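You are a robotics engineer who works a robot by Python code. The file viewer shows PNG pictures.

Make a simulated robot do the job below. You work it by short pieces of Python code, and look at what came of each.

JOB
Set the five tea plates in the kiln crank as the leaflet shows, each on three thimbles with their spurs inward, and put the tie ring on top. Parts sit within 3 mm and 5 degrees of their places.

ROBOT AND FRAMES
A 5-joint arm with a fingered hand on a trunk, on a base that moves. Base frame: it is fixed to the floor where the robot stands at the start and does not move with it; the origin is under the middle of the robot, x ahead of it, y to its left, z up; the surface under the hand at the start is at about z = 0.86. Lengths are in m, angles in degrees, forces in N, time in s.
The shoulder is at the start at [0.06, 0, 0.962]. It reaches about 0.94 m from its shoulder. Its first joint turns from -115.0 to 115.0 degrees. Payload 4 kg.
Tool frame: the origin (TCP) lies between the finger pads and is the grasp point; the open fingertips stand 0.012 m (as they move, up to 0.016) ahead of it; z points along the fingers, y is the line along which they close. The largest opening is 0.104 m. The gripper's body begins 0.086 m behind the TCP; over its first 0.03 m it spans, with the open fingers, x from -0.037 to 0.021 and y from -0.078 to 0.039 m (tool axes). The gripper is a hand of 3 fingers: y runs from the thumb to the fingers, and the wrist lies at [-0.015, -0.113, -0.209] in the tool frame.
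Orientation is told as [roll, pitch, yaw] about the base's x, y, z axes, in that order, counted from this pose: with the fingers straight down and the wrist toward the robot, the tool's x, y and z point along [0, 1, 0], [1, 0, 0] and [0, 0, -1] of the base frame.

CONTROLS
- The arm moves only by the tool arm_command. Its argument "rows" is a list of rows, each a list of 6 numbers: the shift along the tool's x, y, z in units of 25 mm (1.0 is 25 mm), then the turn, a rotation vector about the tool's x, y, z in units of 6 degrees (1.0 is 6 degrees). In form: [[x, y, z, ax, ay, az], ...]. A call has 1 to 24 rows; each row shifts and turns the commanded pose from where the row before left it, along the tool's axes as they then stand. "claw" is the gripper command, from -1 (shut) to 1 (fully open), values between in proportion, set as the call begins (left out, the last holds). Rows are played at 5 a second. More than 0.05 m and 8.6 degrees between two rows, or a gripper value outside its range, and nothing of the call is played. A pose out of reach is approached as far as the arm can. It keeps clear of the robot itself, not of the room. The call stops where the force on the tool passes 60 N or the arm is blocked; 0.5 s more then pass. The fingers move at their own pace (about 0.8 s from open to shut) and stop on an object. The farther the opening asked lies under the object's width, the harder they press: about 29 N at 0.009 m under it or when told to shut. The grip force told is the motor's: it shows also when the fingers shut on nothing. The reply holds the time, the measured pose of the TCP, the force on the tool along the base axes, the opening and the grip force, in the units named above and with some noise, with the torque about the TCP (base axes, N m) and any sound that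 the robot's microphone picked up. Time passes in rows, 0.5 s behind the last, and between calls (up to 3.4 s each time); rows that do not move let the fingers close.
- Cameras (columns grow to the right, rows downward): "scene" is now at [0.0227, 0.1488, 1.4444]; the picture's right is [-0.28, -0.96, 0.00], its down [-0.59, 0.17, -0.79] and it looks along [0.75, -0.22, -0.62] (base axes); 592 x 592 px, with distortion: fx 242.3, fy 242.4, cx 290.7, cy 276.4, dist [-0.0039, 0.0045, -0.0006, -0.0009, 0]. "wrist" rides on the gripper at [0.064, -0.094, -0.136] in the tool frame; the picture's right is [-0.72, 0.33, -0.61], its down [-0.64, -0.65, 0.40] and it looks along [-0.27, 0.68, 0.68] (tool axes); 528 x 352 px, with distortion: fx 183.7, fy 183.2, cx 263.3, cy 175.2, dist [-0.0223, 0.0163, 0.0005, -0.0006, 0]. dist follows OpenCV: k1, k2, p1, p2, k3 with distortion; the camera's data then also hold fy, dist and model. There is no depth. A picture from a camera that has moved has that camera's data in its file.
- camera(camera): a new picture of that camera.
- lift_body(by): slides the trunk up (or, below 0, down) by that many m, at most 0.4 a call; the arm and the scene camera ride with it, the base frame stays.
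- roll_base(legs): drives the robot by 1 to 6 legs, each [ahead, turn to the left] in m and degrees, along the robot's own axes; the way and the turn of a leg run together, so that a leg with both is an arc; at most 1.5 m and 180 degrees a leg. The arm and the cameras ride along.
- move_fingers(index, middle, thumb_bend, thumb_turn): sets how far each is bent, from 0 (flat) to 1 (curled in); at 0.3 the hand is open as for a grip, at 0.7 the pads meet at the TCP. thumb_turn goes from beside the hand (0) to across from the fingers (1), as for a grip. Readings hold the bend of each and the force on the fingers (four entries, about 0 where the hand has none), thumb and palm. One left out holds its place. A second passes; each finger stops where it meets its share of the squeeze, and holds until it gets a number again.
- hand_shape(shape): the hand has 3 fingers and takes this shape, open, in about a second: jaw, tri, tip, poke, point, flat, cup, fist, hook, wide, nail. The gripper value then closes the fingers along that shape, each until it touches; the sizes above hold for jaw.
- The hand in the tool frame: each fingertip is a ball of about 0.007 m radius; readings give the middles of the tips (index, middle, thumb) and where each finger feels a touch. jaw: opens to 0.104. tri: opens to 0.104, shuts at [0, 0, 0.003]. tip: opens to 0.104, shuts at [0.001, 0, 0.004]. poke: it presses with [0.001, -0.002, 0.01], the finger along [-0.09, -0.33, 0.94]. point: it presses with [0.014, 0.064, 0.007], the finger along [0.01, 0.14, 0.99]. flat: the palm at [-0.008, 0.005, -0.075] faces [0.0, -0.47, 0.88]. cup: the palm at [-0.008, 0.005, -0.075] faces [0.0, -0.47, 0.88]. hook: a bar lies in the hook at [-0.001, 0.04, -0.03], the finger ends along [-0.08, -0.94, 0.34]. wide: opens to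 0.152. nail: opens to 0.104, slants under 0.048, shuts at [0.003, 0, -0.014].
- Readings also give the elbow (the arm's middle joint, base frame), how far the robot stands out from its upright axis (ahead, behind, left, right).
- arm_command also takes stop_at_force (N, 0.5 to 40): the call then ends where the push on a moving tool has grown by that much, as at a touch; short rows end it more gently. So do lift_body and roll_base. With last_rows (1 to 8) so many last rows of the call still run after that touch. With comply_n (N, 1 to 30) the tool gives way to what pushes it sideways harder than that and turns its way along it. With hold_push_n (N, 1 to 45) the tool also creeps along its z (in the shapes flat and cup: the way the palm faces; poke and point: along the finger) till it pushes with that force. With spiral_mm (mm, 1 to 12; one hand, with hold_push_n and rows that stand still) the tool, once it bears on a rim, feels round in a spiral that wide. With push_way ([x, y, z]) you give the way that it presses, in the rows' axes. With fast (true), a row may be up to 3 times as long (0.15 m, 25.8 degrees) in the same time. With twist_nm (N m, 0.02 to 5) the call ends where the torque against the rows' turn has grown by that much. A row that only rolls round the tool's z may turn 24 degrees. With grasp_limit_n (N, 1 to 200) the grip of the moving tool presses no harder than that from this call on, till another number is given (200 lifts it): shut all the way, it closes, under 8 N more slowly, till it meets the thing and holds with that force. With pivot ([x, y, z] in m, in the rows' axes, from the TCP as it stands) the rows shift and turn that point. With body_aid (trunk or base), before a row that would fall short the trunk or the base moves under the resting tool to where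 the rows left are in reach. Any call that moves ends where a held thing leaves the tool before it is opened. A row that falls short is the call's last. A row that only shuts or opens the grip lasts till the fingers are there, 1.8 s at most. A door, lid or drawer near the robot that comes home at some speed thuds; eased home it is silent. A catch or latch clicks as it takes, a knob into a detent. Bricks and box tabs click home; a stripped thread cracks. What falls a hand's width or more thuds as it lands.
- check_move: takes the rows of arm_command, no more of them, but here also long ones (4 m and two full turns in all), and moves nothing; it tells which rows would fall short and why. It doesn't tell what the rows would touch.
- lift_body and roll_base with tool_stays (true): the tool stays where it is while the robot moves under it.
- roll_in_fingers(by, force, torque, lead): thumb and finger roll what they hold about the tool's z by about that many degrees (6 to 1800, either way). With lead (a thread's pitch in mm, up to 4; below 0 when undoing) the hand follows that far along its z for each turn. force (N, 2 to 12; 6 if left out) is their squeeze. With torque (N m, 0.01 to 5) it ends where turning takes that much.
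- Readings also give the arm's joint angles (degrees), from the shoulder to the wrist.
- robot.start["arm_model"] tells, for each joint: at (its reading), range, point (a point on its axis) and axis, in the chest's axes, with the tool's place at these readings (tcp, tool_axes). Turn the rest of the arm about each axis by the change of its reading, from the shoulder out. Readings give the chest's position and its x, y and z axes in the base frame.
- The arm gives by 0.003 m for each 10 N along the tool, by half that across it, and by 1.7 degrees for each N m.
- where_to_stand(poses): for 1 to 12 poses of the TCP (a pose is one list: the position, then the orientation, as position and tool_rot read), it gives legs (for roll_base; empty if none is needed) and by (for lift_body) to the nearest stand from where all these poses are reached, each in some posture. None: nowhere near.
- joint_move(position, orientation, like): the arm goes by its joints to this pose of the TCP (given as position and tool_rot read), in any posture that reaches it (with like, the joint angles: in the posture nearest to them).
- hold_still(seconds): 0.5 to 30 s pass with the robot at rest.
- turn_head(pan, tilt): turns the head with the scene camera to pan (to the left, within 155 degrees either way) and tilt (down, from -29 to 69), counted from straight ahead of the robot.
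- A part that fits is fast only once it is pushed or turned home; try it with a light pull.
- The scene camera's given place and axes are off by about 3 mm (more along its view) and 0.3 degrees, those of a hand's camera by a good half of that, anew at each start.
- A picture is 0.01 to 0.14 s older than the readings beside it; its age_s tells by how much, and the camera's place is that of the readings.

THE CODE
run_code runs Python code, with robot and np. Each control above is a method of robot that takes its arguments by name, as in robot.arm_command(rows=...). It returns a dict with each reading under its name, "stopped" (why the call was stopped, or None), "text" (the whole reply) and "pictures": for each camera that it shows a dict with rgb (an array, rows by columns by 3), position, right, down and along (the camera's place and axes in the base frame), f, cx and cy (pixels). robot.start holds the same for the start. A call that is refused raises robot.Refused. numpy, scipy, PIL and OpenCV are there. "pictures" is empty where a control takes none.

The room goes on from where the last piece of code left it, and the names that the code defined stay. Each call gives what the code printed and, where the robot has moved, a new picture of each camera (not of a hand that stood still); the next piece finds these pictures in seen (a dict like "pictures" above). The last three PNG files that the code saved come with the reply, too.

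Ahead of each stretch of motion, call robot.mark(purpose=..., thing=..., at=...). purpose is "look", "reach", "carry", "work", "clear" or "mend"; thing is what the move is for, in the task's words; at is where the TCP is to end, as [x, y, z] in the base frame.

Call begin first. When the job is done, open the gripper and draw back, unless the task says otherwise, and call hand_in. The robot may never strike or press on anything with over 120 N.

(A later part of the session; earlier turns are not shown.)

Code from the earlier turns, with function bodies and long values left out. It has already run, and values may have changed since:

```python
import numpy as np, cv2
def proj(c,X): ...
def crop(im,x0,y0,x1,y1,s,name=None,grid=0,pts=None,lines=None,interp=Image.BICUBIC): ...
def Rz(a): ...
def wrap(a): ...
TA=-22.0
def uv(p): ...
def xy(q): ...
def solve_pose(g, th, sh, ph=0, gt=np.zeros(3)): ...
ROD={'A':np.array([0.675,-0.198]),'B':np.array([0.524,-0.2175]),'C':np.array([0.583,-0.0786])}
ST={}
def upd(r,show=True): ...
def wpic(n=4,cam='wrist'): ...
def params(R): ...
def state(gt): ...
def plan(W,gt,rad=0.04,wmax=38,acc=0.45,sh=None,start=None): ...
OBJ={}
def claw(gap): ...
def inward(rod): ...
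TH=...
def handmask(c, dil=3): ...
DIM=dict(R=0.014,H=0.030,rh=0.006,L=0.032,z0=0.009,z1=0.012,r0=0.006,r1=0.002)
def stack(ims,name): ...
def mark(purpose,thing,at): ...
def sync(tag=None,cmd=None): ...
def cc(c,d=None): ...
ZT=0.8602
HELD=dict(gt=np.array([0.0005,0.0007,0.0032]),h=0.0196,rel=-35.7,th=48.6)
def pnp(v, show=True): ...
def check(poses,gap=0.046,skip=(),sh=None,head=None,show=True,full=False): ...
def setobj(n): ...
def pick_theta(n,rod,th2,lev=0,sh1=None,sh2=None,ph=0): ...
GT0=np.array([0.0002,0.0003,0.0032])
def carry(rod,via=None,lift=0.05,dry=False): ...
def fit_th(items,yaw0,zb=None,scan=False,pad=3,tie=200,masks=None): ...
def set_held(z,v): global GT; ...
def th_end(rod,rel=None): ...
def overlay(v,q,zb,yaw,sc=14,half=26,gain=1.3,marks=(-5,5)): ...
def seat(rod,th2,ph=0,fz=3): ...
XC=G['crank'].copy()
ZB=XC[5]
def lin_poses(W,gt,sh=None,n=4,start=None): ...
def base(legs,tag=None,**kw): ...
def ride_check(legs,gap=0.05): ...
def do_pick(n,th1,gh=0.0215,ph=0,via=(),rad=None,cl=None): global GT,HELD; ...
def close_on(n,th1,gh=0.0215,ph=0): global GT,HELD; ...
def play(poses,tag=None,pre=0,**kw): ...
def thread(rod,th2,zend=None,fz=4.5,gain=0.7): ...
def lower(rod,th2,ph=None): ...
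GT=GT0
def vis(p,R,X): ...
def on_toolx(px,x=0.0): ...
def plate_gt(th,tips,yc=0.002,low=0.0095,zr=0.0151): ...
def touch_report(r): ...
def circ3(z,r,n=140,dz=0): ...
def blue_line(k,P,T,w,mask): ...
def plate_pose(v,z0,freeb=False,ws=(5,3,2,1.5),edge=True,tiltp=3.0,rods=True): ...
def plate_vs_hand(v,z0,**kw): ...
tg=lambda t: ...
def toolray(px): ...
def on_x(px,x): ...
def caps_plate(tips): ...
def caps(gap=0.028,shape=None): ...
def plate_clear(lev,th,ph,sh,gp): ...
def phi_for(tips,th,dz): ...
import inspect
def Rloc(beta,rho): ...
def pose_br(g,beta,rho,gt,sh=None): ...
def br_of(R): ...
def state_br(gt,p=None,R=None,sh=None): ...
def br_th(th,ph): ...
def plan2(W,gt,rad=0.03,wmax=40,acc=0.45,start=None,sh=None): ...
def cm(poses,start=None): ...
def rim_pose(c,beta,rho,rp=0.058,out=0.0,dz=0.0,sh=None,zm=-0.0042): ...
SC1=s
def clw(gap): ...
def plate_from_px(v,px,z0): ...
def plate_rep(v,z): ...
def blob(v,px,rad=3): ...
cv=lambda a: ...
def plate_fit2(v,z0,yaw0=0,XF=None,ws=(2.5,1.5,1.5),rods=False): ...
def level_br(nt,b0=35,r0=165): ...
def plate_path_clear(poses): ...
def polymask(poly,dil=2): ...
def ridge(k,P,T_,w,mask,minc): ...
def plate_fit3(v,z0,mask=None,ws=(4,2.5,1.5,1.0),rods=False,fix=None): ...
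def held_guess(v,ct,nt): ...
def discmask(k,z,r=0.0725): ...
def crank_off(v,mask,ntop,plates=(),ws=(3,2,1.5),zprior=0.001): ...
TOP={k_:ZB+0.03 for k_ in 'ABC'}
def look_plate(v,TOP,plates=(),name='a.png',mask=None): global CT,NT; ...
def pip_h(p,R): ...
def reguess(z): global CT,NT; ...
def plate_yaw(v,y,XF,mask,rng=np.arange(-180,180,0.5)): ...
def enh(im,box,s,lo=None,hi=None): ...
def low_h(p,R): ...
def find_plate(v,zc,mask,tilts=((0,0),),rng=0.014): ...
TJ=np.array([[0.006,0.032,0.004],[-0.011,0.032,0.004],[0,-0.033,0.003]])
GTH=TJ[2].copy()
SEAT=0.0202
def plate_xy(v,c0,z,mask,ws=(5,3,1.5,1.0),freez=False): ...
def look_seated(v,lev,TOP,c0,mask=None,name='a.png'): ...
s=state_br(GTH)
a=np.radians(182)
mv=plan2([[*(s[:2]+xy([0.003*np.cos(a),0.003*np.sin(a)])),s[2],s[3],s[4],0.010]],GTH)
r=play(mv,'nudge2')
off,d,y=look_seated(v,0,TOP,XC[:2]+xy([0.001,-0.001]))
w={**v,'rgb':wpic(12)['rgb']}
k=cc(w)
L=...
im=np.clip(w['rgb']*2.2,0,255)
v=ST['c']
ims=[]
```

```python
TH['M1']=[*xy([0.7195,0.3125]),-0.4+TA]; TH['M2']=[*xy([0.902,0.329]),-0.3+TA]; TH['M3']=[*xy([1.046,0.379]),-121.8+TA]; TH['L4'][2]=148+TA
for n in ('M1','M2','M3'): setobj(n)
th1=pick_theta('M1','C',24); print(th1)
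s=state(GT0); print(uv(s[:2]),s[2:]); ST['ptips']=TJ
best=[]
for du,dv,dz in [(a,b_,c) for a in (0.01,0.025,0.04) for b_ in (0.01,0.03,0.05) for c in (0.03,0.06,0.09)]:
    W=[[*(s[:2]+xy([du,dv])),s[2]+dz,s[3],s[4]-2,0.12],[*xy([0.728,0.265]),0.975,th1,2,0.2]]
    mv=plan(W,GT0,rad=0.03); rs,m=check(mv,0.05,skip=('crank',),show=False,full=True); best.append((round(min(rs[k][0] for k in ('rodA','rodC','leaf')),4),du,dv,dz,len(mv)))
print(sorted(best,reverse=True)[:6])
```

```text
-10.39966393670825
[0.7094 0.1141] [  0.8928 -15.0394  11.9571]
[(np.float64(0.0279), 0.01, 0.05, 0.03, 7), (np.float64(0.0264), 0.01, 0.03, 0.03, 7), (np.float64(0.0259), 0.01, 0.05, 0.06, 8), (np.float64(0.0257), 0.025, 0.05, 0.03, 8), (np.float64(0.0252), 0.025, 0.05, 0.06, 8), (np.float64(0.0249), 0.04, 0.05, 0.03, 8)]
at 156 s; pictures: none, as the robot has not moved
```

```python
W=[[*(s[:2]+xy([0.015,0.04])),s[2]+0.035,s[3],s[4]-2,0.12],[*xy([0.72,0.295]),0.95,th1,1,0.2]]
mv=plan(W,GT0,rad=0.03); c_=check(mv,0.05,skip=('crank',))
mark('reach','thimble',np.r_[TH['M1'][:2],ZT+0.0225])
play(mv,'hovM1'); ST['ptips']=None
r=robot.hand_shape(shape='tip'); upd(r); ST['shape']='tip'; sync('hovM1')
z,sd,rms,pats=fit_th([(ST['c'],np.array(TH['M1'][:2]))],TH['M1'][2]); print(z[0]-TA,sd[0],uv(z[1:3]),rms)
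TH['M1']=[z[1],z[2],z[0]]; th1=pick_theta('M1','C',24); print(th1)
print(do_pick('M1',th1,gh=0.0222,cl=claw(0.05)))
```

```text
8 rows; joint margins [ 49.  75.  63. 106. 140.] | clear: table 21(ftip@0) sA 21(ttip@0) rodA 26(flange@0) rodC 29(cam@0) M1 47(ftip@5)
t 158.3 F [0.3, 0.7, -0.7] gap 0.0509 0.1  
  err mm [ 0.6 -0.8 -1.9] deg [ 0.16  0.23 -0.18]
t 159.2 stop None p [0.7787, 0.0035, 0.9516] [-10.2, 1.2, 5.4] F [0.4, -1.2, 0.0] [-0.02, 0.03, -0.01] gap 0.095 0.1
-0.9389060360184764 0.4299074134052147 [0.719  0.3131] 2.1752092882454517
-9.953958818902498
6 rows; joint margins [ 64.  76.  64. 111. 155.] | clear: table 14(ttip@5) leaf 35(finger@5) P3 53(thumb@5) rodC 86(fore@5) M2 116(finger@5)
t 163.4 F [-0.1, 0.5, 0.4] gap 0.0496 0.0  
  err mm [ 0.2 -0.2  1.2] deg [-0.2   0.19  0.36]
 before [  0.7849   0.0207 -27.816 ] 2.7 off along/across mm [ 0.8 -0.2] h 0.0234 rms 1.9
t 165.5 stop None p [0.7841, 0.0207, 0.8874] [-10.1, 0.1, 6.5] F [1.0, 1.2, -0.2] [-0.03, -0.04, -0.01] gap 0.0239 3.6
  tips [[-0.0004, 0.0165, 0.0036], [-0.0083, -0.0032, -0.0512], [-0.0004, -0.0202, 0.0039]] ff [2.9, 0.0, 0.0, 0.1, 3.0, 0.0]
 after [  0.7837   0.0206 -27.6228] 3.7 2.5 {'n': 'M1', 'gt': array([ 0.    , -0.    ,  0.0032]), 'h': 0.023809885174330248, 'rel': -34.12178420532595, 'th': -10.13185908488535, 'ph': 0, 'rel0': -34.314955189460335}
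True
at 166 s; pictures: scene, wrist, b.png
```

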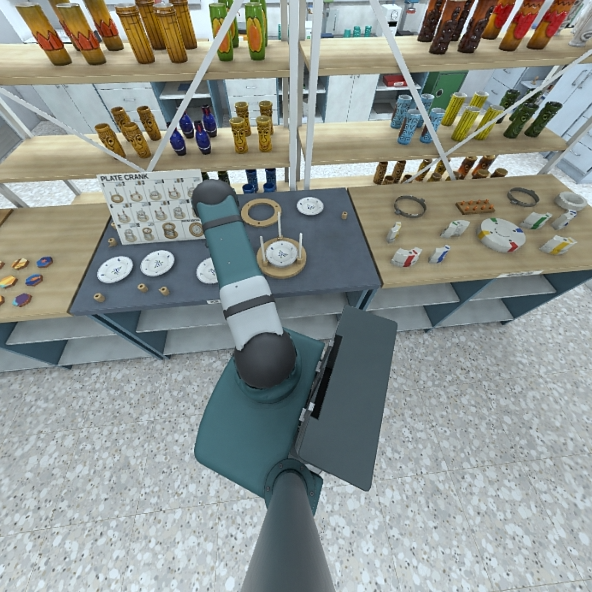

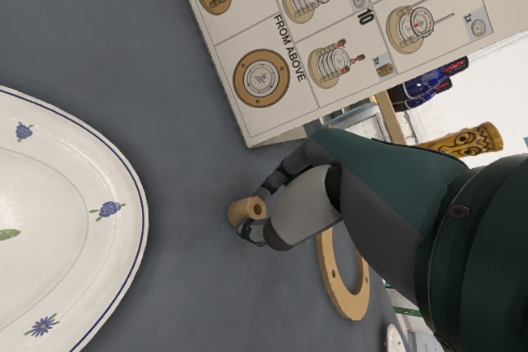

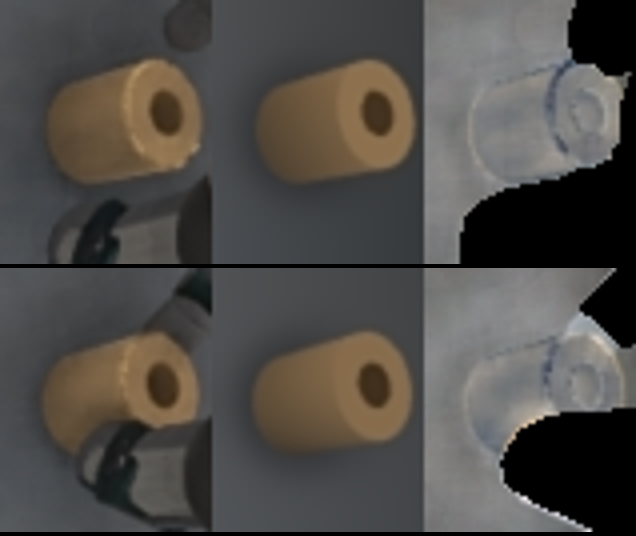

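```python
REL=float(wrap(-0.65+TA-params(ST['R'])[0])); HELD['rel']=REL; print(REL)
z=carry('C'); set_held(z,ST['c']); HELD['rel']=REL; print(th_end('C'))
```

```text
-29.14896803891307
12 rows; joint margins [ 51.  36.  22. 105. 155.] | clear: table 25(ftip@0) rodC 27(ttip@11) leaf 45(finger@0) P3 63(thumb@0) M2 123(finger@0)
held (0.03, 'rodC', 9)
t 168.3 F [0.1, -0.3, -0.3] gap 0.0238 4.5  
  err mm [-2.1  1.6 -0.8] deg [ 0.16 -0.53 -0.34]
pnp [ 0.3  0.2 -0.1 -0.2 -1.4  0.3] [(242, 0.26)]
in tool [-0.      0.0005  0.0037] rel -33.2 +- 7.8 yaw -41.8 tilt [ 1.5 -0.5] rms 3.59
bottom-rod mm [-1.   2.2] state-rod [-1.7  1.8] 1.0869531544576554
held [-0.0001  0.0005  0.0033] 0.0243 -33.2
23.970538842867473
at 168 s; pictures: scene, wrist, a.png
```

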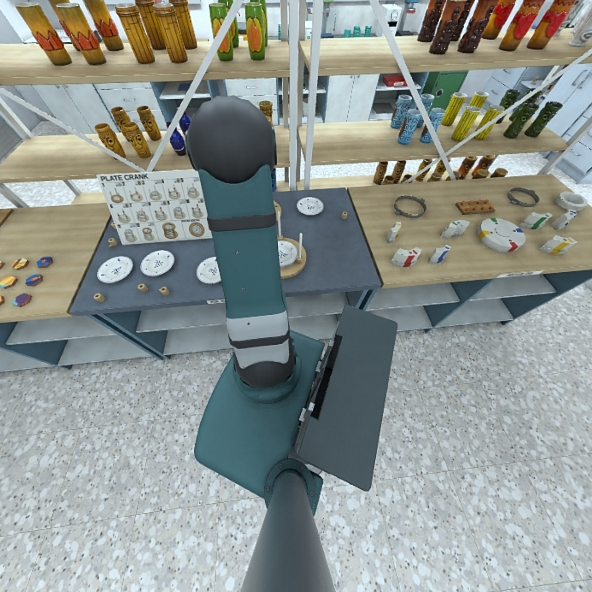

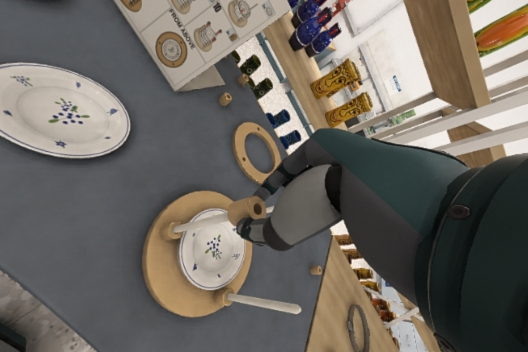

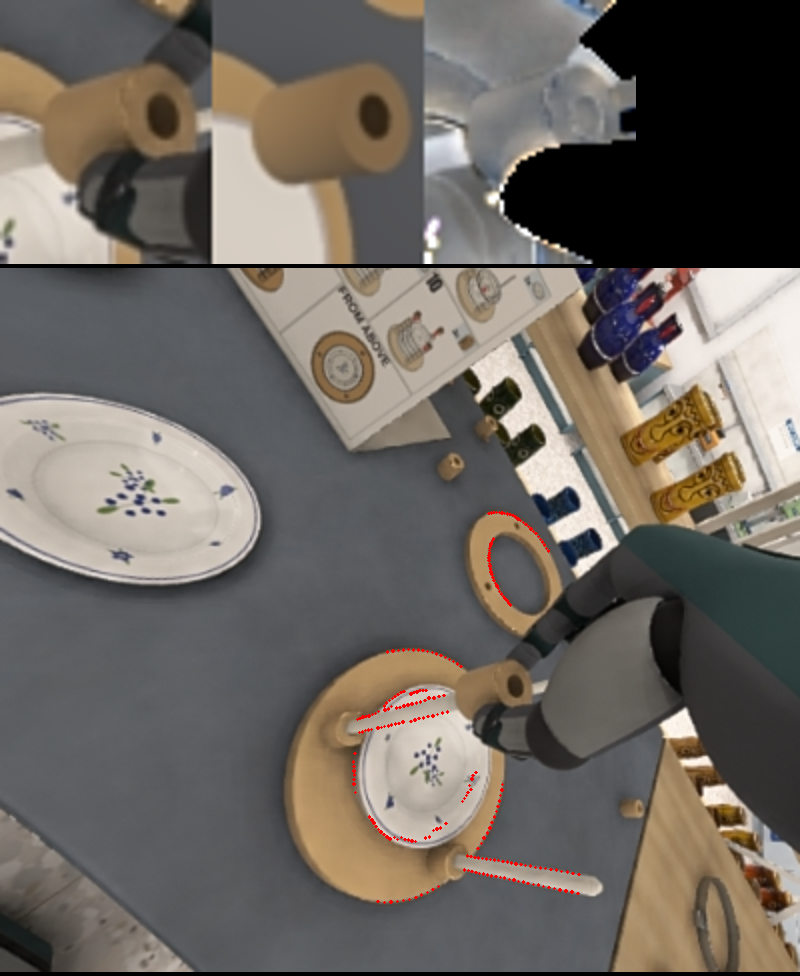

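```python
_pnp0=pnp
def pnp(v,show=True):
    v['nodisc']=True; return _pnp0(v,show)
v=ST['c']; M=pnp(v); s=state(GT); print('state-rod',((s[:2]-ROD['C'])*1000).round(1),s[2])
off,d,y=look_seated(v,0,TOP,ST['plate_c'],mask=v['mask'],name='b.png')
z=thread('C',th_end('C'))
```

```text
pnp [ 0.4  0.1 -0.1 -0.2 -1.4  0.2] [(189, 0.18)]
state-rod [-1.2  1.5] 1.08697546821397
crank off mm [-0.03  0.08  0.07] {'A': 0, 'B': 48, 'C': 42, 'base': 44, 'disc': 0} med 0.09
(76, 61, np.float64(0.063)) plate - crank (uv mm) [ 0.8 -1.9] z 18.1
21 rows; joint margins [ 47.  38.  15.  92. 136.] | clear: rodC 16(mid@18) rodB 78(palm@20) rodA 91(finger@18) crank 148(ttip@20) sA 164(ftip@20)
t 173.3 F [1.05, -1.09, 0.1] gap 0.0232 4.0  
  err mm [ 0.  -1.3 -0.1] deg [0.02 0.34 0.08]
pnp [-0.1  0.2 -0.3  0.5 -0.2  1. ] [(160, 0.16)]
state-rod [-0.4 -0.6] [ 1.0371 23.733   0.2311] ff [3.3, 0.0, 0.0, 0.1, 2.5, 0.1] yaw err by rel 0.2
in tool [0.0012 0.0006 0.0013] rel -29.9 +- 0.3 yaw -82.9 tilt [2.5 0.9] rms 3.69
yaw err -0.6 off [-0.  -0.4]
at 173 s; pictures: scene, wrist, b.png, a.png
```

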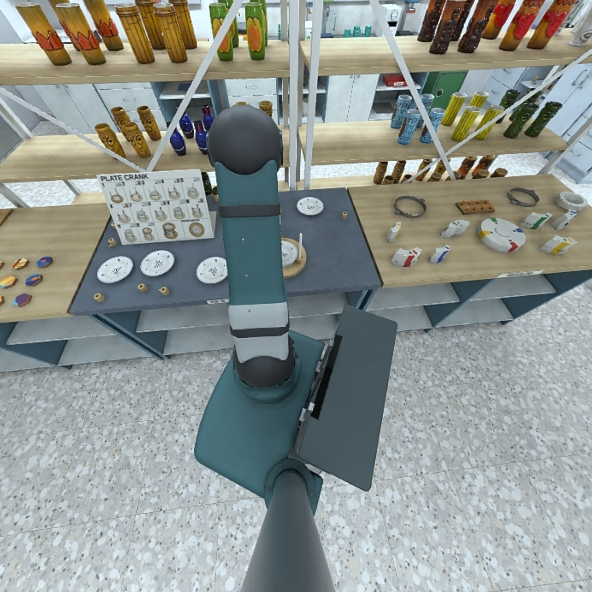

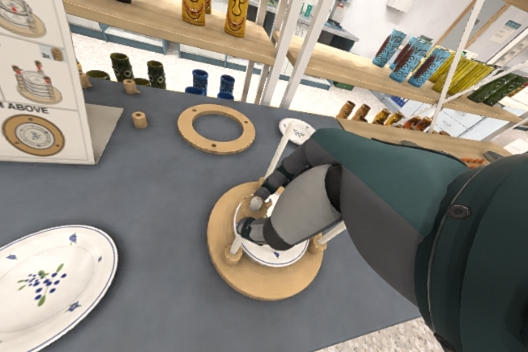

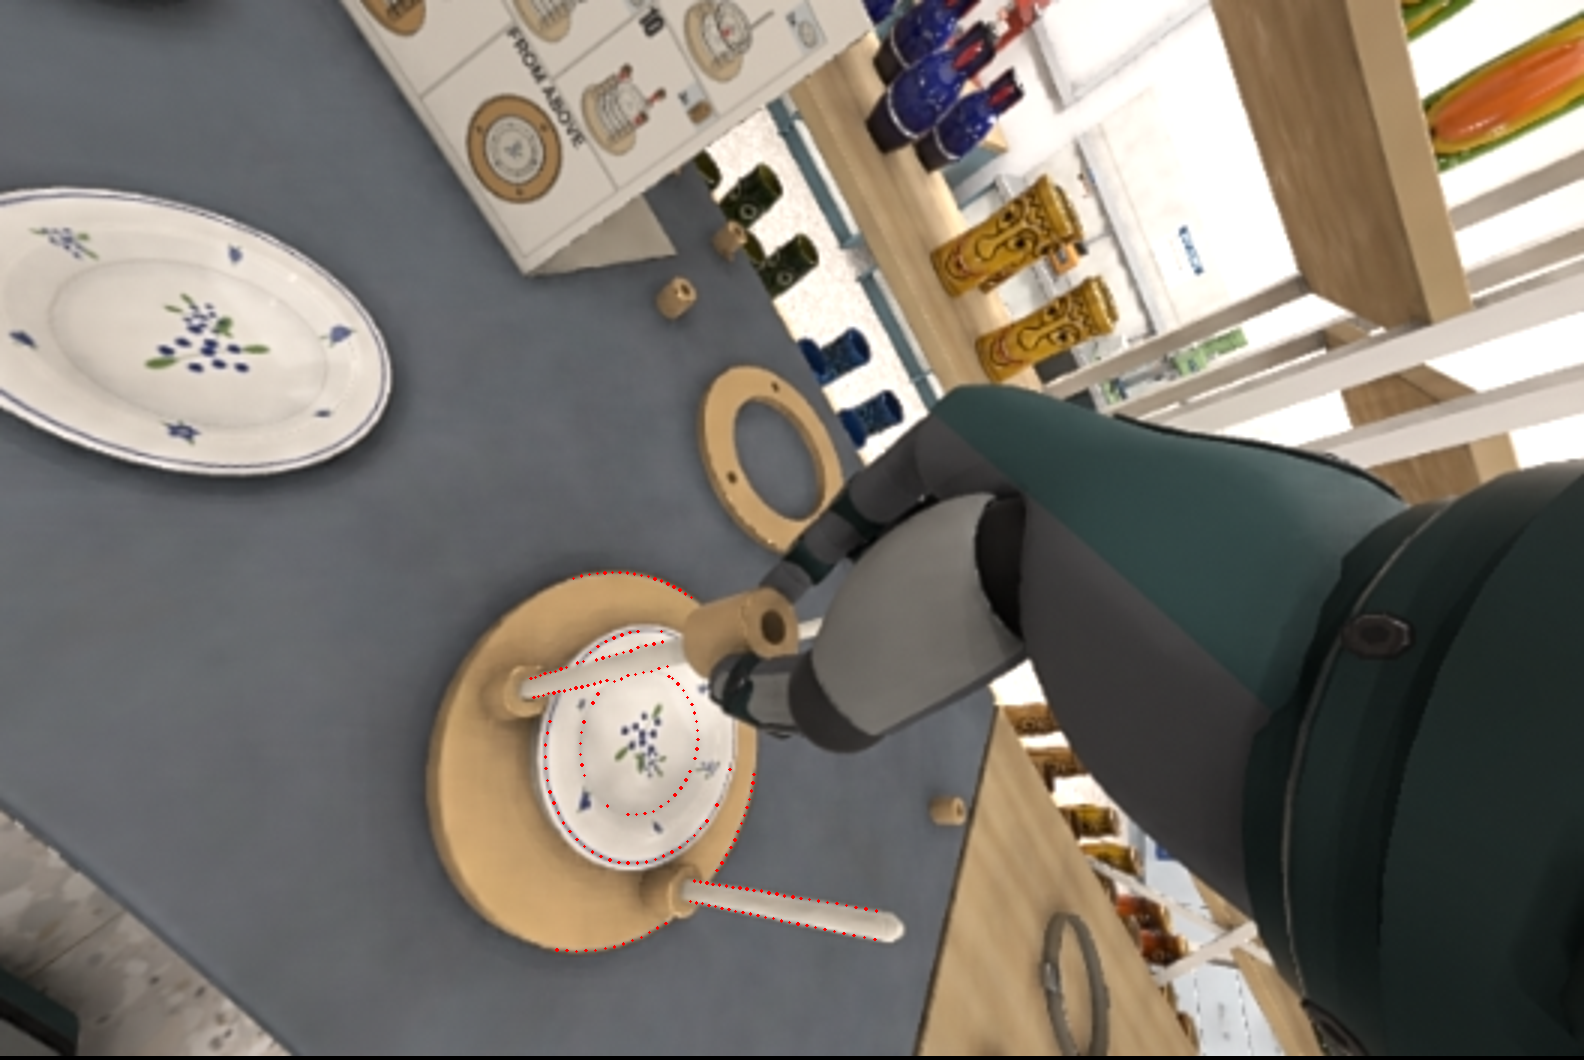

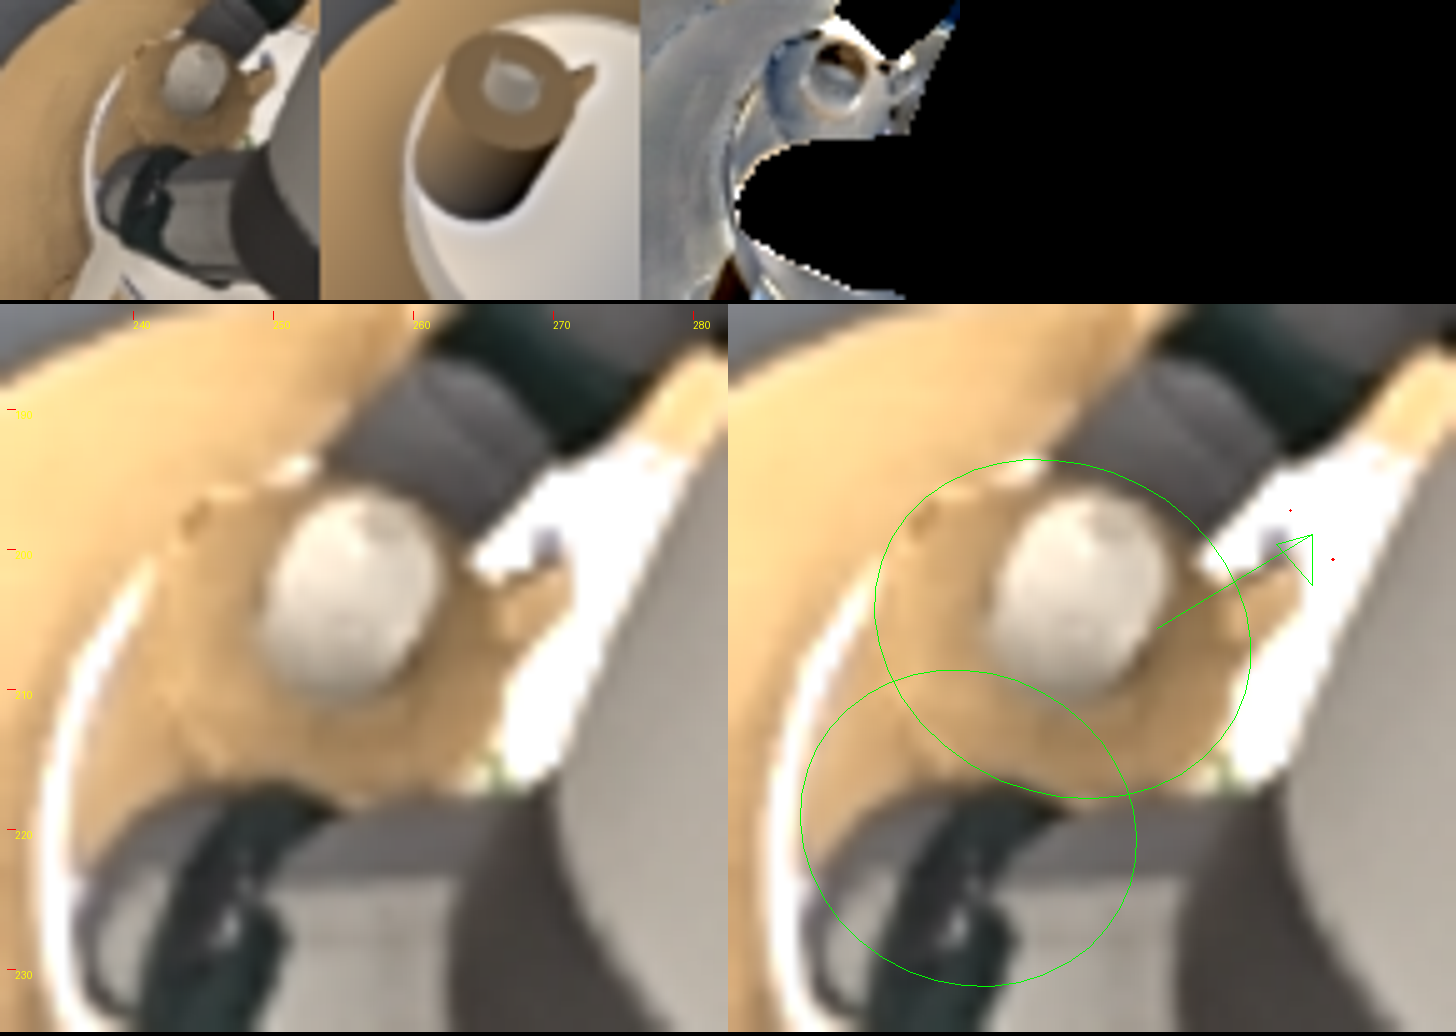

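```python
z=lower('C',th_end('C'))
```

```text
8 rows; joint margins [ 47.  47.  15.  80. 136.] | clear: rodC 11(mid@4) crank 53(ttip@7) rodB 65(palm@4) table 74(ttip@7) rodA 90(finger@1)
t 175.3 F [-0.2, 0.3, 0.1] gap 0.0233 3.7  
  err mm [ 0.4  0.6 -0.2] deg [-0.09 -0.02  0.17]
t 177.0 F [1.5, -0.5, -1.1] gap 0.0236 4.1 STOP stopped in row 5: the force on the tool changed by as much as was aske 
  err mm [ 0.4 -0.6  3.8] deg [-0.13 -0.08  0.19]
pnp [-0.6  0.2 -0.3 -1.   0.3 -1.2] [(174, 0.19)]
seat: state-rod [-0.2 -0.4] z-zs mm -1.4 [23.9131 -0.1811] yaw err by rel 0.1
C off mm [-0.6 -0. ] zb 0.9119 yaw err -0.3 +- 0.4 tilt [1.1 0.1] rms 3.58
at 177 s; pictures: scene, wrist, a.png
```

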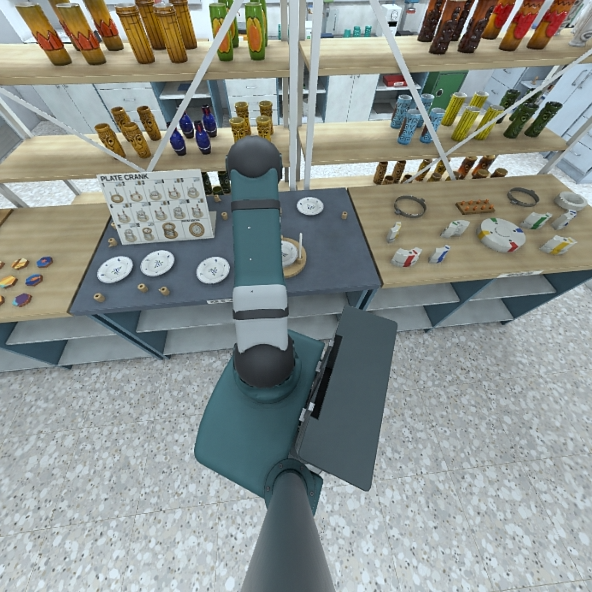

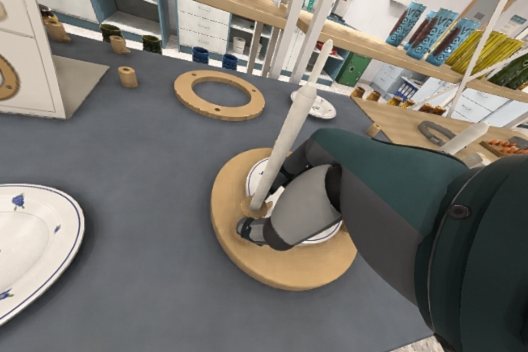

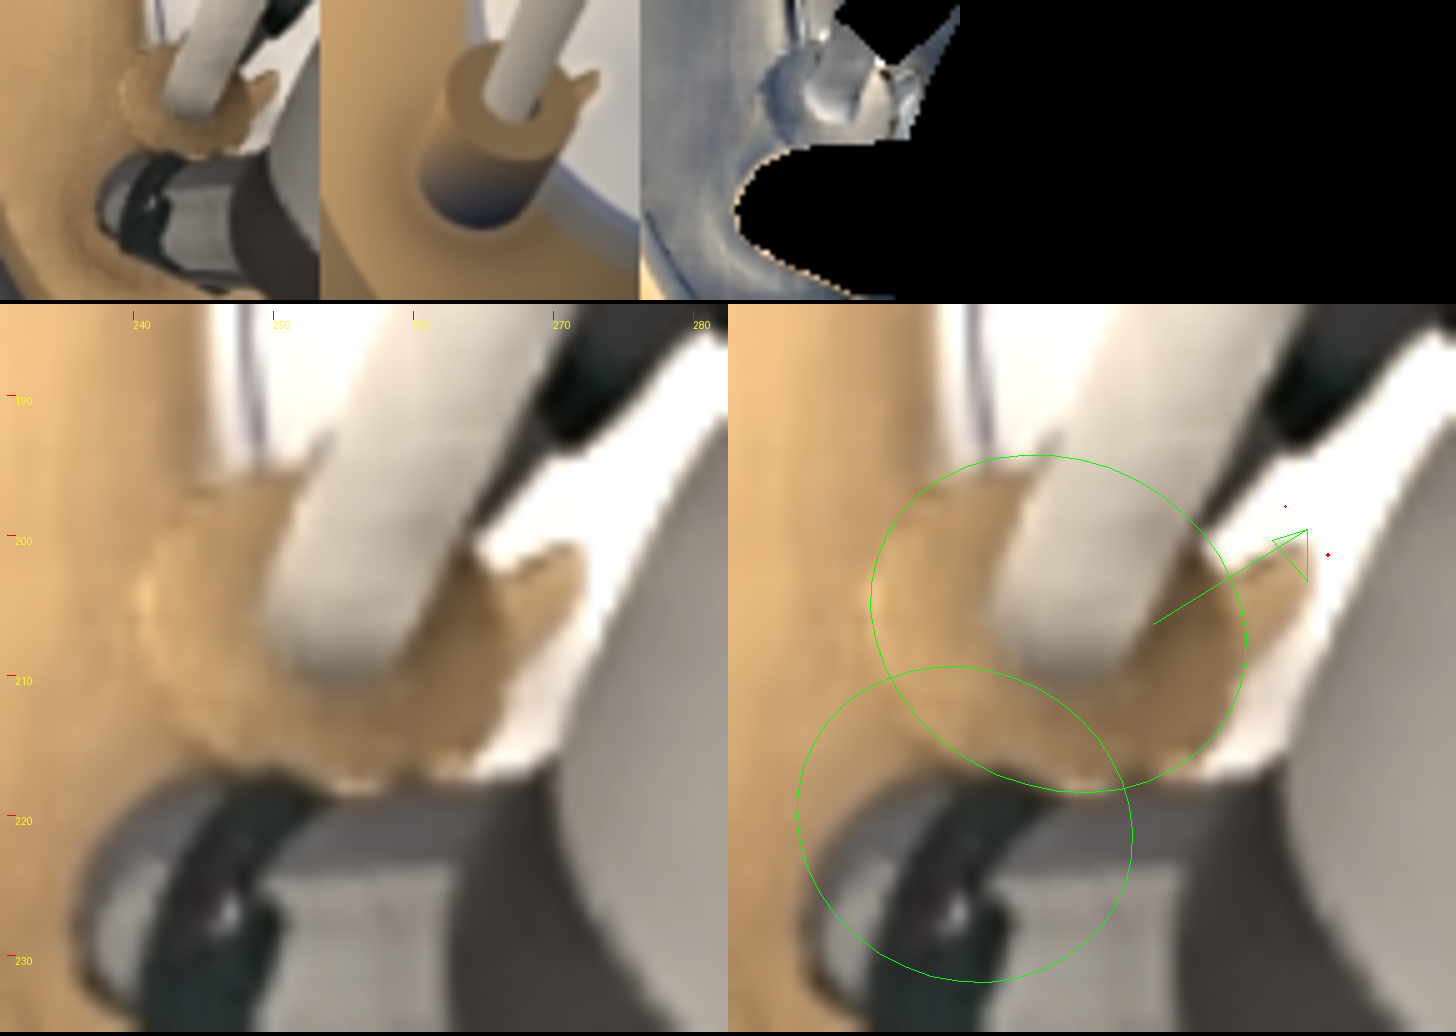

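```python
def release(rod):
    mark('clear','thimble',ST['p']); r=robot.arm_command(rows=[[0]*6],claw=claw(0.05)); upd(r,False); sync('rel'+rod+str(ST['lev'])); print('gap',r['finger_gap'],r['finger forces'])
    OBJ['s'+rod]=(ROD[rod].copy(),0.014,ZB+0.03*(ST['lev']+1))
def best_path(cands,goal,gap=0.05,skip=(),need=0.012,rad=0.03,gt=None,startclear=2):
    gt=GT0 if gt is None else gt; out=[]
    for via in cands:
        mv=plan([list(w) for w in via]+[list(g) for g in goal],gt,rad=rad); rs,m=check(mv,gap,skip=skip,show=False,full=True)
        if rs==-1 or np.min(m)<1: continue
        k=min(rs,key=lambda k:rs[k][0]); out.append((-min(rs[k][0],need),len(mv),-rs[k][0],k,rs[k][1],via,mv))
    out.sort(key=lambda o:o[:3]); o=out[0]; print('best',round(-o[2]*1000,1),o[3:5],o[1],'rows',[(uv(w[:2]).round(3).tolist(),np.round(w[2:5],3).tolist()) for w in o[5]]); return o[-1]
release('C'); v=ST['c']; v['use']=['ring','P5']; v['mask']=handmask(v,4); pnp(v)
stack([overlay(v,ROD['C'],ZB+0.03,inward('C'))],'a.png')
TH['L3']=[*xy([0.4828,0.5494]),65+TA]; setobj('L3')
for th2 in (-45,-40,-35,-30):
    p,R,yw,al=solve_pose(np.r_[ROD['B'],ZB+0.0525],th2,ST['sh'],0,GT0); print(th2,'th1',round(pick_theta('L3','B',th2),1),'rel',round(float(wrap(inward('B')-yw)),1),end=' '); check([(p,R)],0.05,skip=('sB',))
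s=state(GT0); print(uv(s[:2]),s[2:])
```

```text
gap 0.0486 [0.1, 0.0, 0.1, 0.1, 0.1, 0.0]
pnp [ 0.1 -0.1 -0.3 -1.2 -0.  -1.3] [(184, 0.19)]
-45 th1 6.0 rel 29.7 1 rows; joint margins [ 37.  69.  20.  62. 113.] | clear: rodB 9(mid@0) crank 45(ftip@0) rodC 57(palm@0) sC 62(finger@0) table 67(ttip@0)
-40 th1 8.2 rel 32.7 1 rows; joint margins [ 36.  67.  21.  68. 118.] | clear: rodB 6(mid@0) crank 45(ftip@0) rodC 61(palm@0) table 67(ttip@0) sC 68(finger@0)
-35 th1 10.8 rel 36.2 1 rows; joint margins [ 36.  65.  22.  74. 123.] | clear: rodB 2(mid@0) crank 45(ftip@0) table 67(ttip@0) rodC 67(palm@0) sC 75(finger@0)
-30 th1 14.1 rel 40.3 1 rows; joint margins [ 36.  64.  23.  79. 128.] | clear: rodB -1(mid@0) crank 45(ftip@0) table 67(ttip@0) rodC 74(palm@0) rodA 80(finger@0)
[0.5676 0.1415] [ 0.935  23.8901 -0.1729]
at 178 s; pictures: scene, wrist, a.png
```

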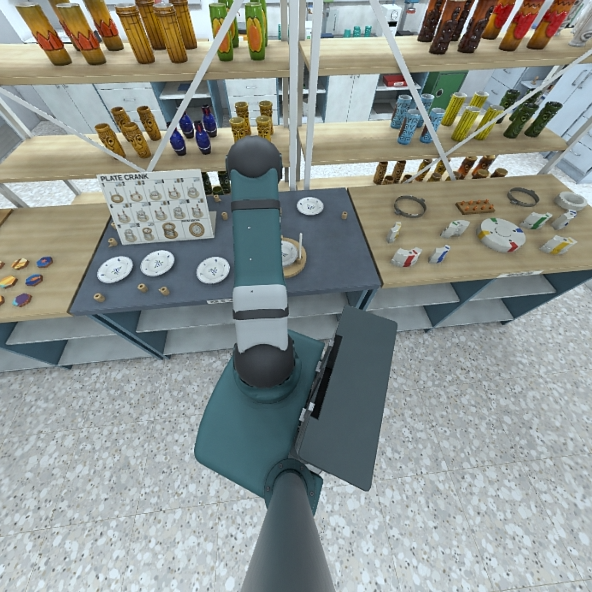

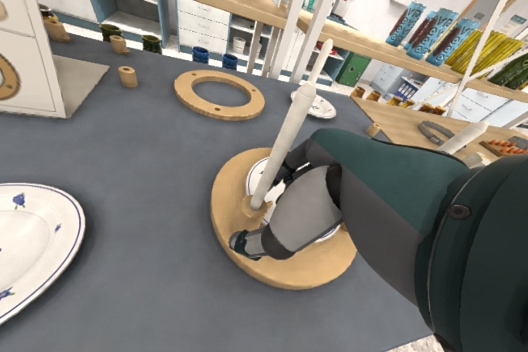

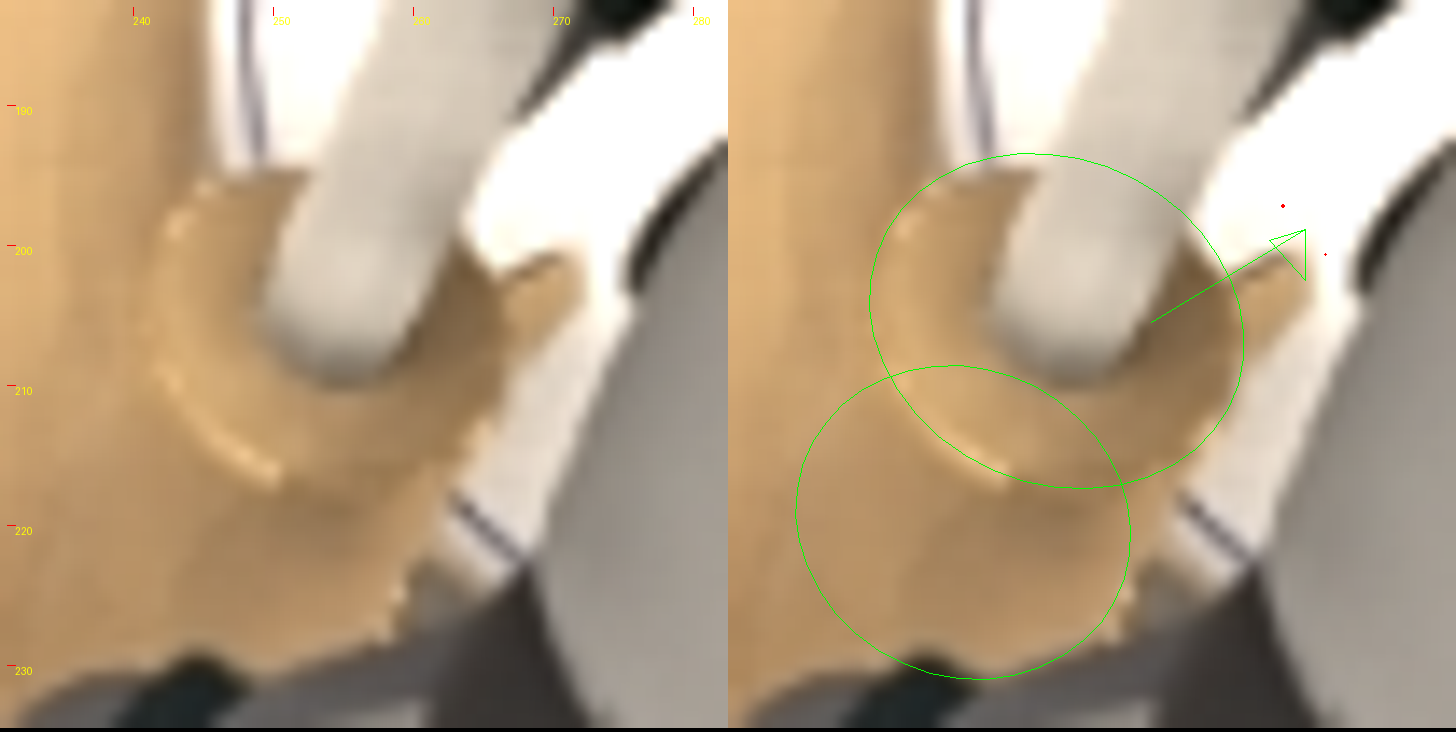

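```python
th1=pick_theta('L3','B',-43); q=np.array(TH['L3'][:2]); su=uv(s[:2])
goal=[[*(q+xy([0,-0.012])),0.935,th1,0,0.22]]
cands=[]
for dv in (-0.03,-0.045):
    for du in (-0.015,-0.03):
        for u2 in (0.47,0.49):
            for z2 in (0.97,1.0):
                cands.append([[*xy(su+[du,dv]),0.955,26,0,0.12],[*xy([u2,su[1]+dv+0.01]),z2,24,0,0.2],[*xy([u2-0.005,0.25]),z2,15,0,0.24]])
for dv in (-0.005,-0.02):
    for z2 in (1.075,1.09): cands.append([[*xy(su+[0,dv]),z2,24,0,0.18],[*xy([0.55,0.24]),z2+0.005,15,0,0.24]])
mv=best_path(cands,goal,skip=('sC',),need=0.011)
c_=check(mv,0.05)
if c_[0]>0.004:
    mark('reach','thimble',np.r_[q,ZT+0.022]); play(mv,'hovL3')
    z,sd,rms,pats=fit_th([(ST['c'],q)],TH['L3'][2]); print(z[0]-TA,sd[0],uv(z[1:3]),rms); stack([pats[0].show()],'a.png')
```

```text
best 19.4 ('rodC', 'ttip') 16 rows [([0.553, 0.096], [0.955, 26.0, 0.0]), ([0.49, 0.106], [0.97, 24.0, 0.0]), ([0.485, 0.25], [0.97, 15.0, 0.0])]
16 rows; joint margins [ 42.  53.   4.  73. 134.] | clear: sC 10(ttip@0) rodC 19(ttip@0) rodB 35(palm@2) L3 38(ftip@15) crank 48(ttip@0)
t 182.1 F [0.1, -0.3, 0.2] gap 0.0495 0.0  
  err mm [ 2.7 -1.  -0.8] deg [ 0.14  0.13 -0.35]
66.05780318269262 0.1762858631396602 [0.4831 0.5496] 2.720204983552749
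at 182 s; pictures: scene, wrist, a.png
```

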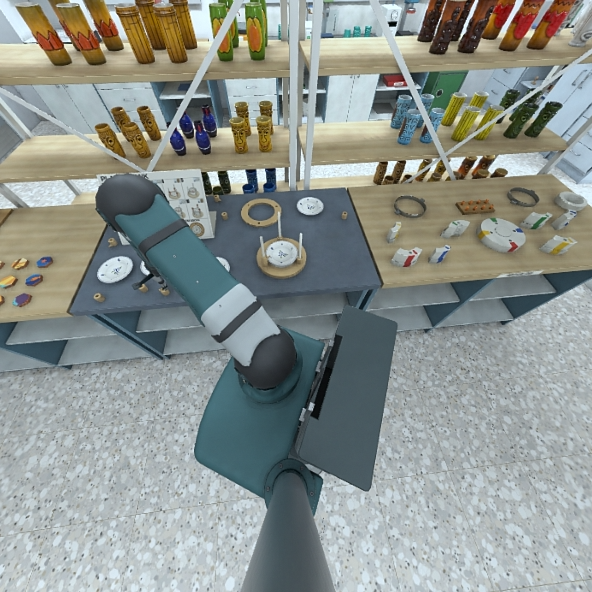

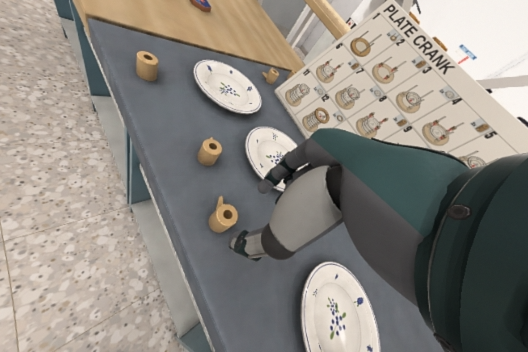

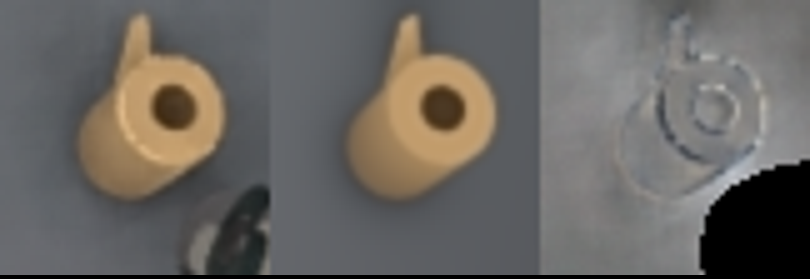

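```python
TH['L3']=[z[1],z[2],z[0]]; v=ST['c']; ims=[]
for n in ('L1','L2','L4'):
    z,sd,rms,pats=fit_th([(v,np.array(TH[n][:2]))],TH[n][2],scan=True); print(n,'yaw',round(z[0]-TA,1),sd[0].round(1),'uv',uv(z[1:3]),round(rms,1)); ims.append(pats[0].show())
stack(ims,'c.png')
th1=pick_theta('L3','B',-43); print(th1)
if do_pick('L3',th1,gh=0.0215):
    print('th_end',th_end('B'))
    z=carry('B',via=[[*xy([0.50,0.26]),1.105],[*xy([0.53,0.10]),1.118]]); set_held(z,ST['c']); print(th_end('B'))
```

```text
L1 yaw 303.5 1.0 uv [0.4794 0.8014] 2.5
L2 yaw 57.6 0.8 uv [0.5076 0.6411] 2.6
L4 yaw 159.4 1.8 uv [0.7801 0.8384] 3.1
6.067254312407624
5 rows; joint margins [ 92.  69.  41.  98. 161.] | clear: table 14(ttip@4) L2 38(finger@4) P2 45(finger@4) P3 119(mid@4) P1 142(finger@4)
t 183.6 F [0.0, -0.6, 0.3] gap 0.0495 0.1  
  err mm [1.6 0.2 0.6] deg [-0.07  0.13  0.01]
 before [ 0.6551  0.3281 44.5844] 0.1 off along/across mm [-0.4 -0.6] h 0.0221 rms 2.3
t 185.3 stop None p [0.6551, 0.3284, 0.8864] [6.0, 0.2, 13.3] F [-0.8, 0.0, 0.7] [0.01, -0.02, 0.02] gap 0.0176 3.5
  tips [[0.0015, 0.0143, 0.0052], [-0.0091, -0.0035, -0.0508], [-0.0006, -0.0221, 0.0027]] ff [4.2, 0.0, 0.1, 0.0, 4.2, 0.0]
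 after [ 0.6515  0.3277 45.8308] 0.2 2.9 {'n': 'L3', 'gt': array([ 0.0001, -0.0034,  0.0032]), 'h': 0.02223973629414644, 'rel': 32.58724864379607, 'th': 6.023011110127014, 'ph': 0, 'rel0': 31.340868288304165}
th_end -39.728701979645926
18 rows; joint margins [ 32.  28.  12.  99. 162.] | clear: table 22(ftip@0) rodB 25(ttip@17) L2 44(finger@0) P2 55(finger@0) rodC 56(ftip@11)
held (0.0301, 'rodB', 15)
t 189.3 F [0.0, -0.4, -1.0] gap 0.0169 4.3  
  err mm [-0.7 -0.  -0.9] deg [-0.19 -0.2   0.09]
pnp [-0.4  0.2 -0.7 -1.1 -0.8 -0.3] [(433, 0.26)]
in tool [-0.     -0.0027  0.0038] rel 33.0 +- 0.3 yaw -15.1 tilt [-0.3 -0.1] rms 3.54
bottom-rod mm [-0.6 -0.6] state-rod [-1.1  0.1] 1.0846816883993498
held [ 0.0001 -0.0027  0.0032] 0.0229 33.0
-39.223212177097025
at 189 s; pictures: scene, wrist, c.png, b.png, a.png
```

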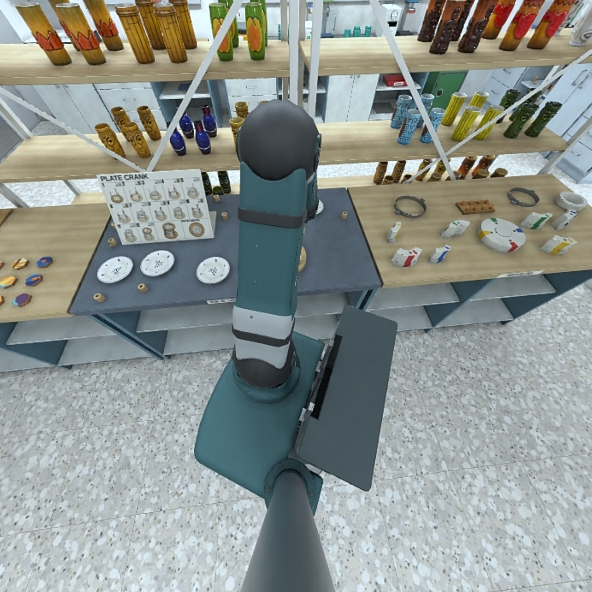

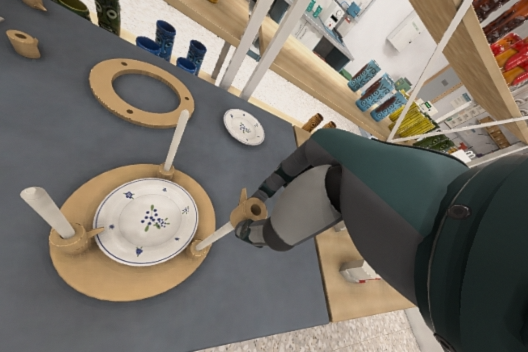

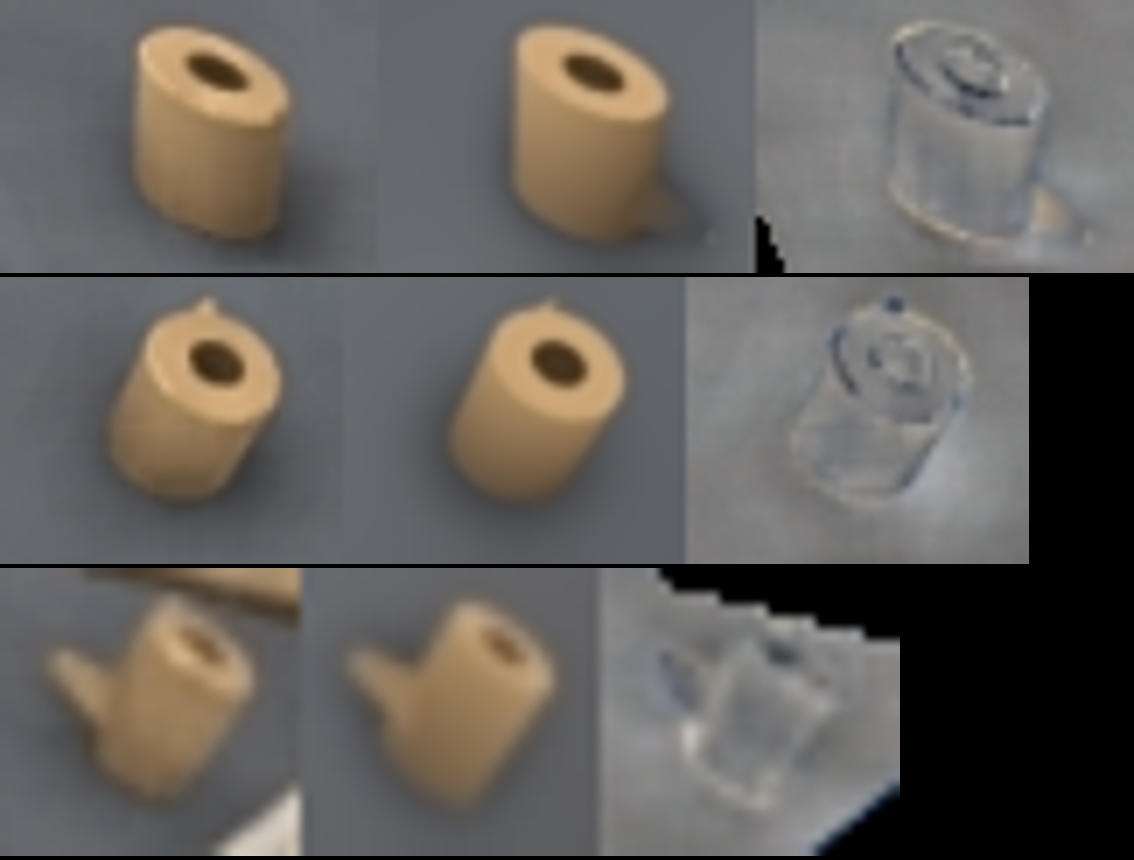

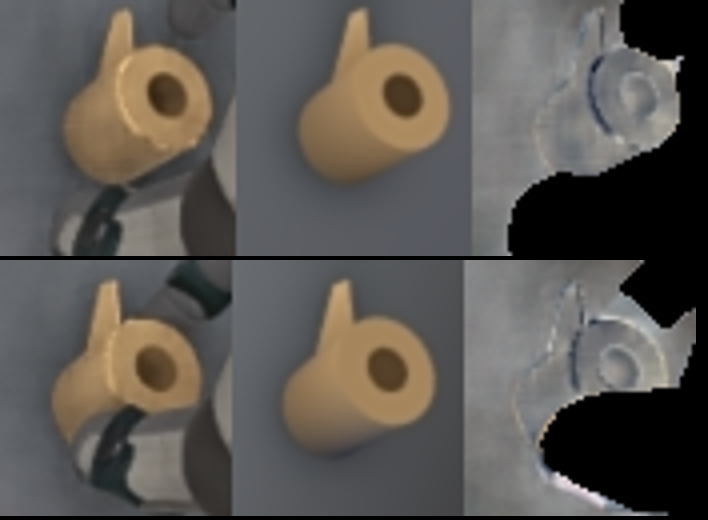

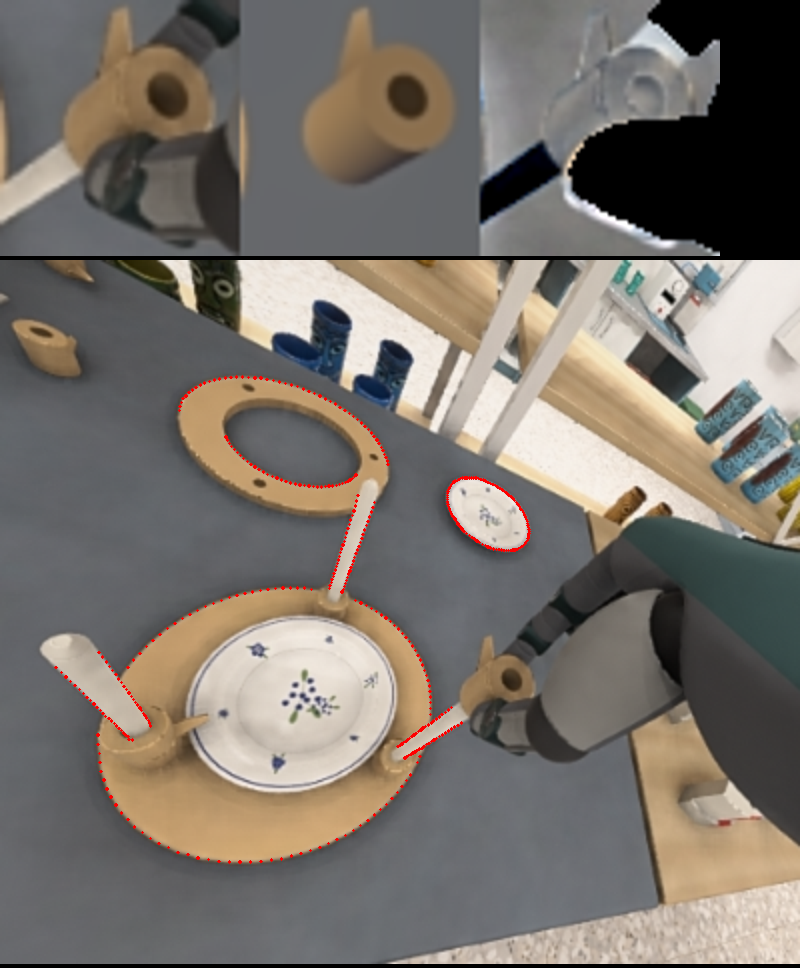

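```python
TH['L2']=[*xy([0.5072,0.6406]),57.6+TA]; TH['L4']=[*xy([0.779,0.837]),157+TA]; TH['L1']=[*xy([0.479,0.8008]),72+TA]
TOP={'A':ZB+0.03,'B':ZB+0.03,'C':ZB+0.06}
v=ST['c']; off,d,y=look_seated(v,0,TOP,ST['plate_c'],mask=v['mask'],name='c.png')
y2,q_,_=plate_xy(v,ST['plate_c'],ZB+SEAT+d[2],v['mask']); print('fixed z:',(uv(y2[:2]-XC[:2]-d[:2])*1000).round(1),q_)
stack([overlay(v,ROD['C']+d[:2],ZB+0.03+d[2],inward('C'),half=30,sc=12)],'b.png')
z=thread('B',th_end('B'))
```

```text
crank off mm [ 0.02 -0.   -0.1 ] {'A': 48, 'B': 42, 'C': 48, 'base': 76, 'disc': 0} med 0.1
(128, 84, np.float64(0.049)) plate - crank (uv mm) [ 0.1 -0.7] z 18.5
fixed z: [-0.3 -0.8] (128, 82, np.float64(0.18))
23 rows; joint margins [ 32.  41.  16.  82. 118.] | clear: rodB 14(mid@22) rodC 71(palm@22) rodA 84(finger@17) sC 139(finger@22) crank 146(ttip@22)
t 192.3 F [2.2, 0.1, 0.9] gap 0.0168 4.3  
t 194.8 F [1.15, -0.23, -0.44] gap 0.0166 3.5  
  err mm [-0.2  1.1  0.9] deg [ 0.31  0.11 -0.05]
pnp [-0.5 -0.2  0.6 -0.5 -0.6  0.3] [(282, 0.22)]
state-rod [-0.8  0.8] [  1.0376 -38.9304   0.052 ] ff [5.1, 0.0, 0.1, 0.0, 3.5, 0.1] yaw err by rel -0.1
in tool [-0.0003 -0.0021  0.0032] rel 32.1 +- 0.8 yaw 36.8 tilt [-2.5  1.2] rms 3.87
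yaw err -0.9 off [-0.2  0.6]
at 195 s; pictures: scene, wrist, c.png, b.png, a.png
```

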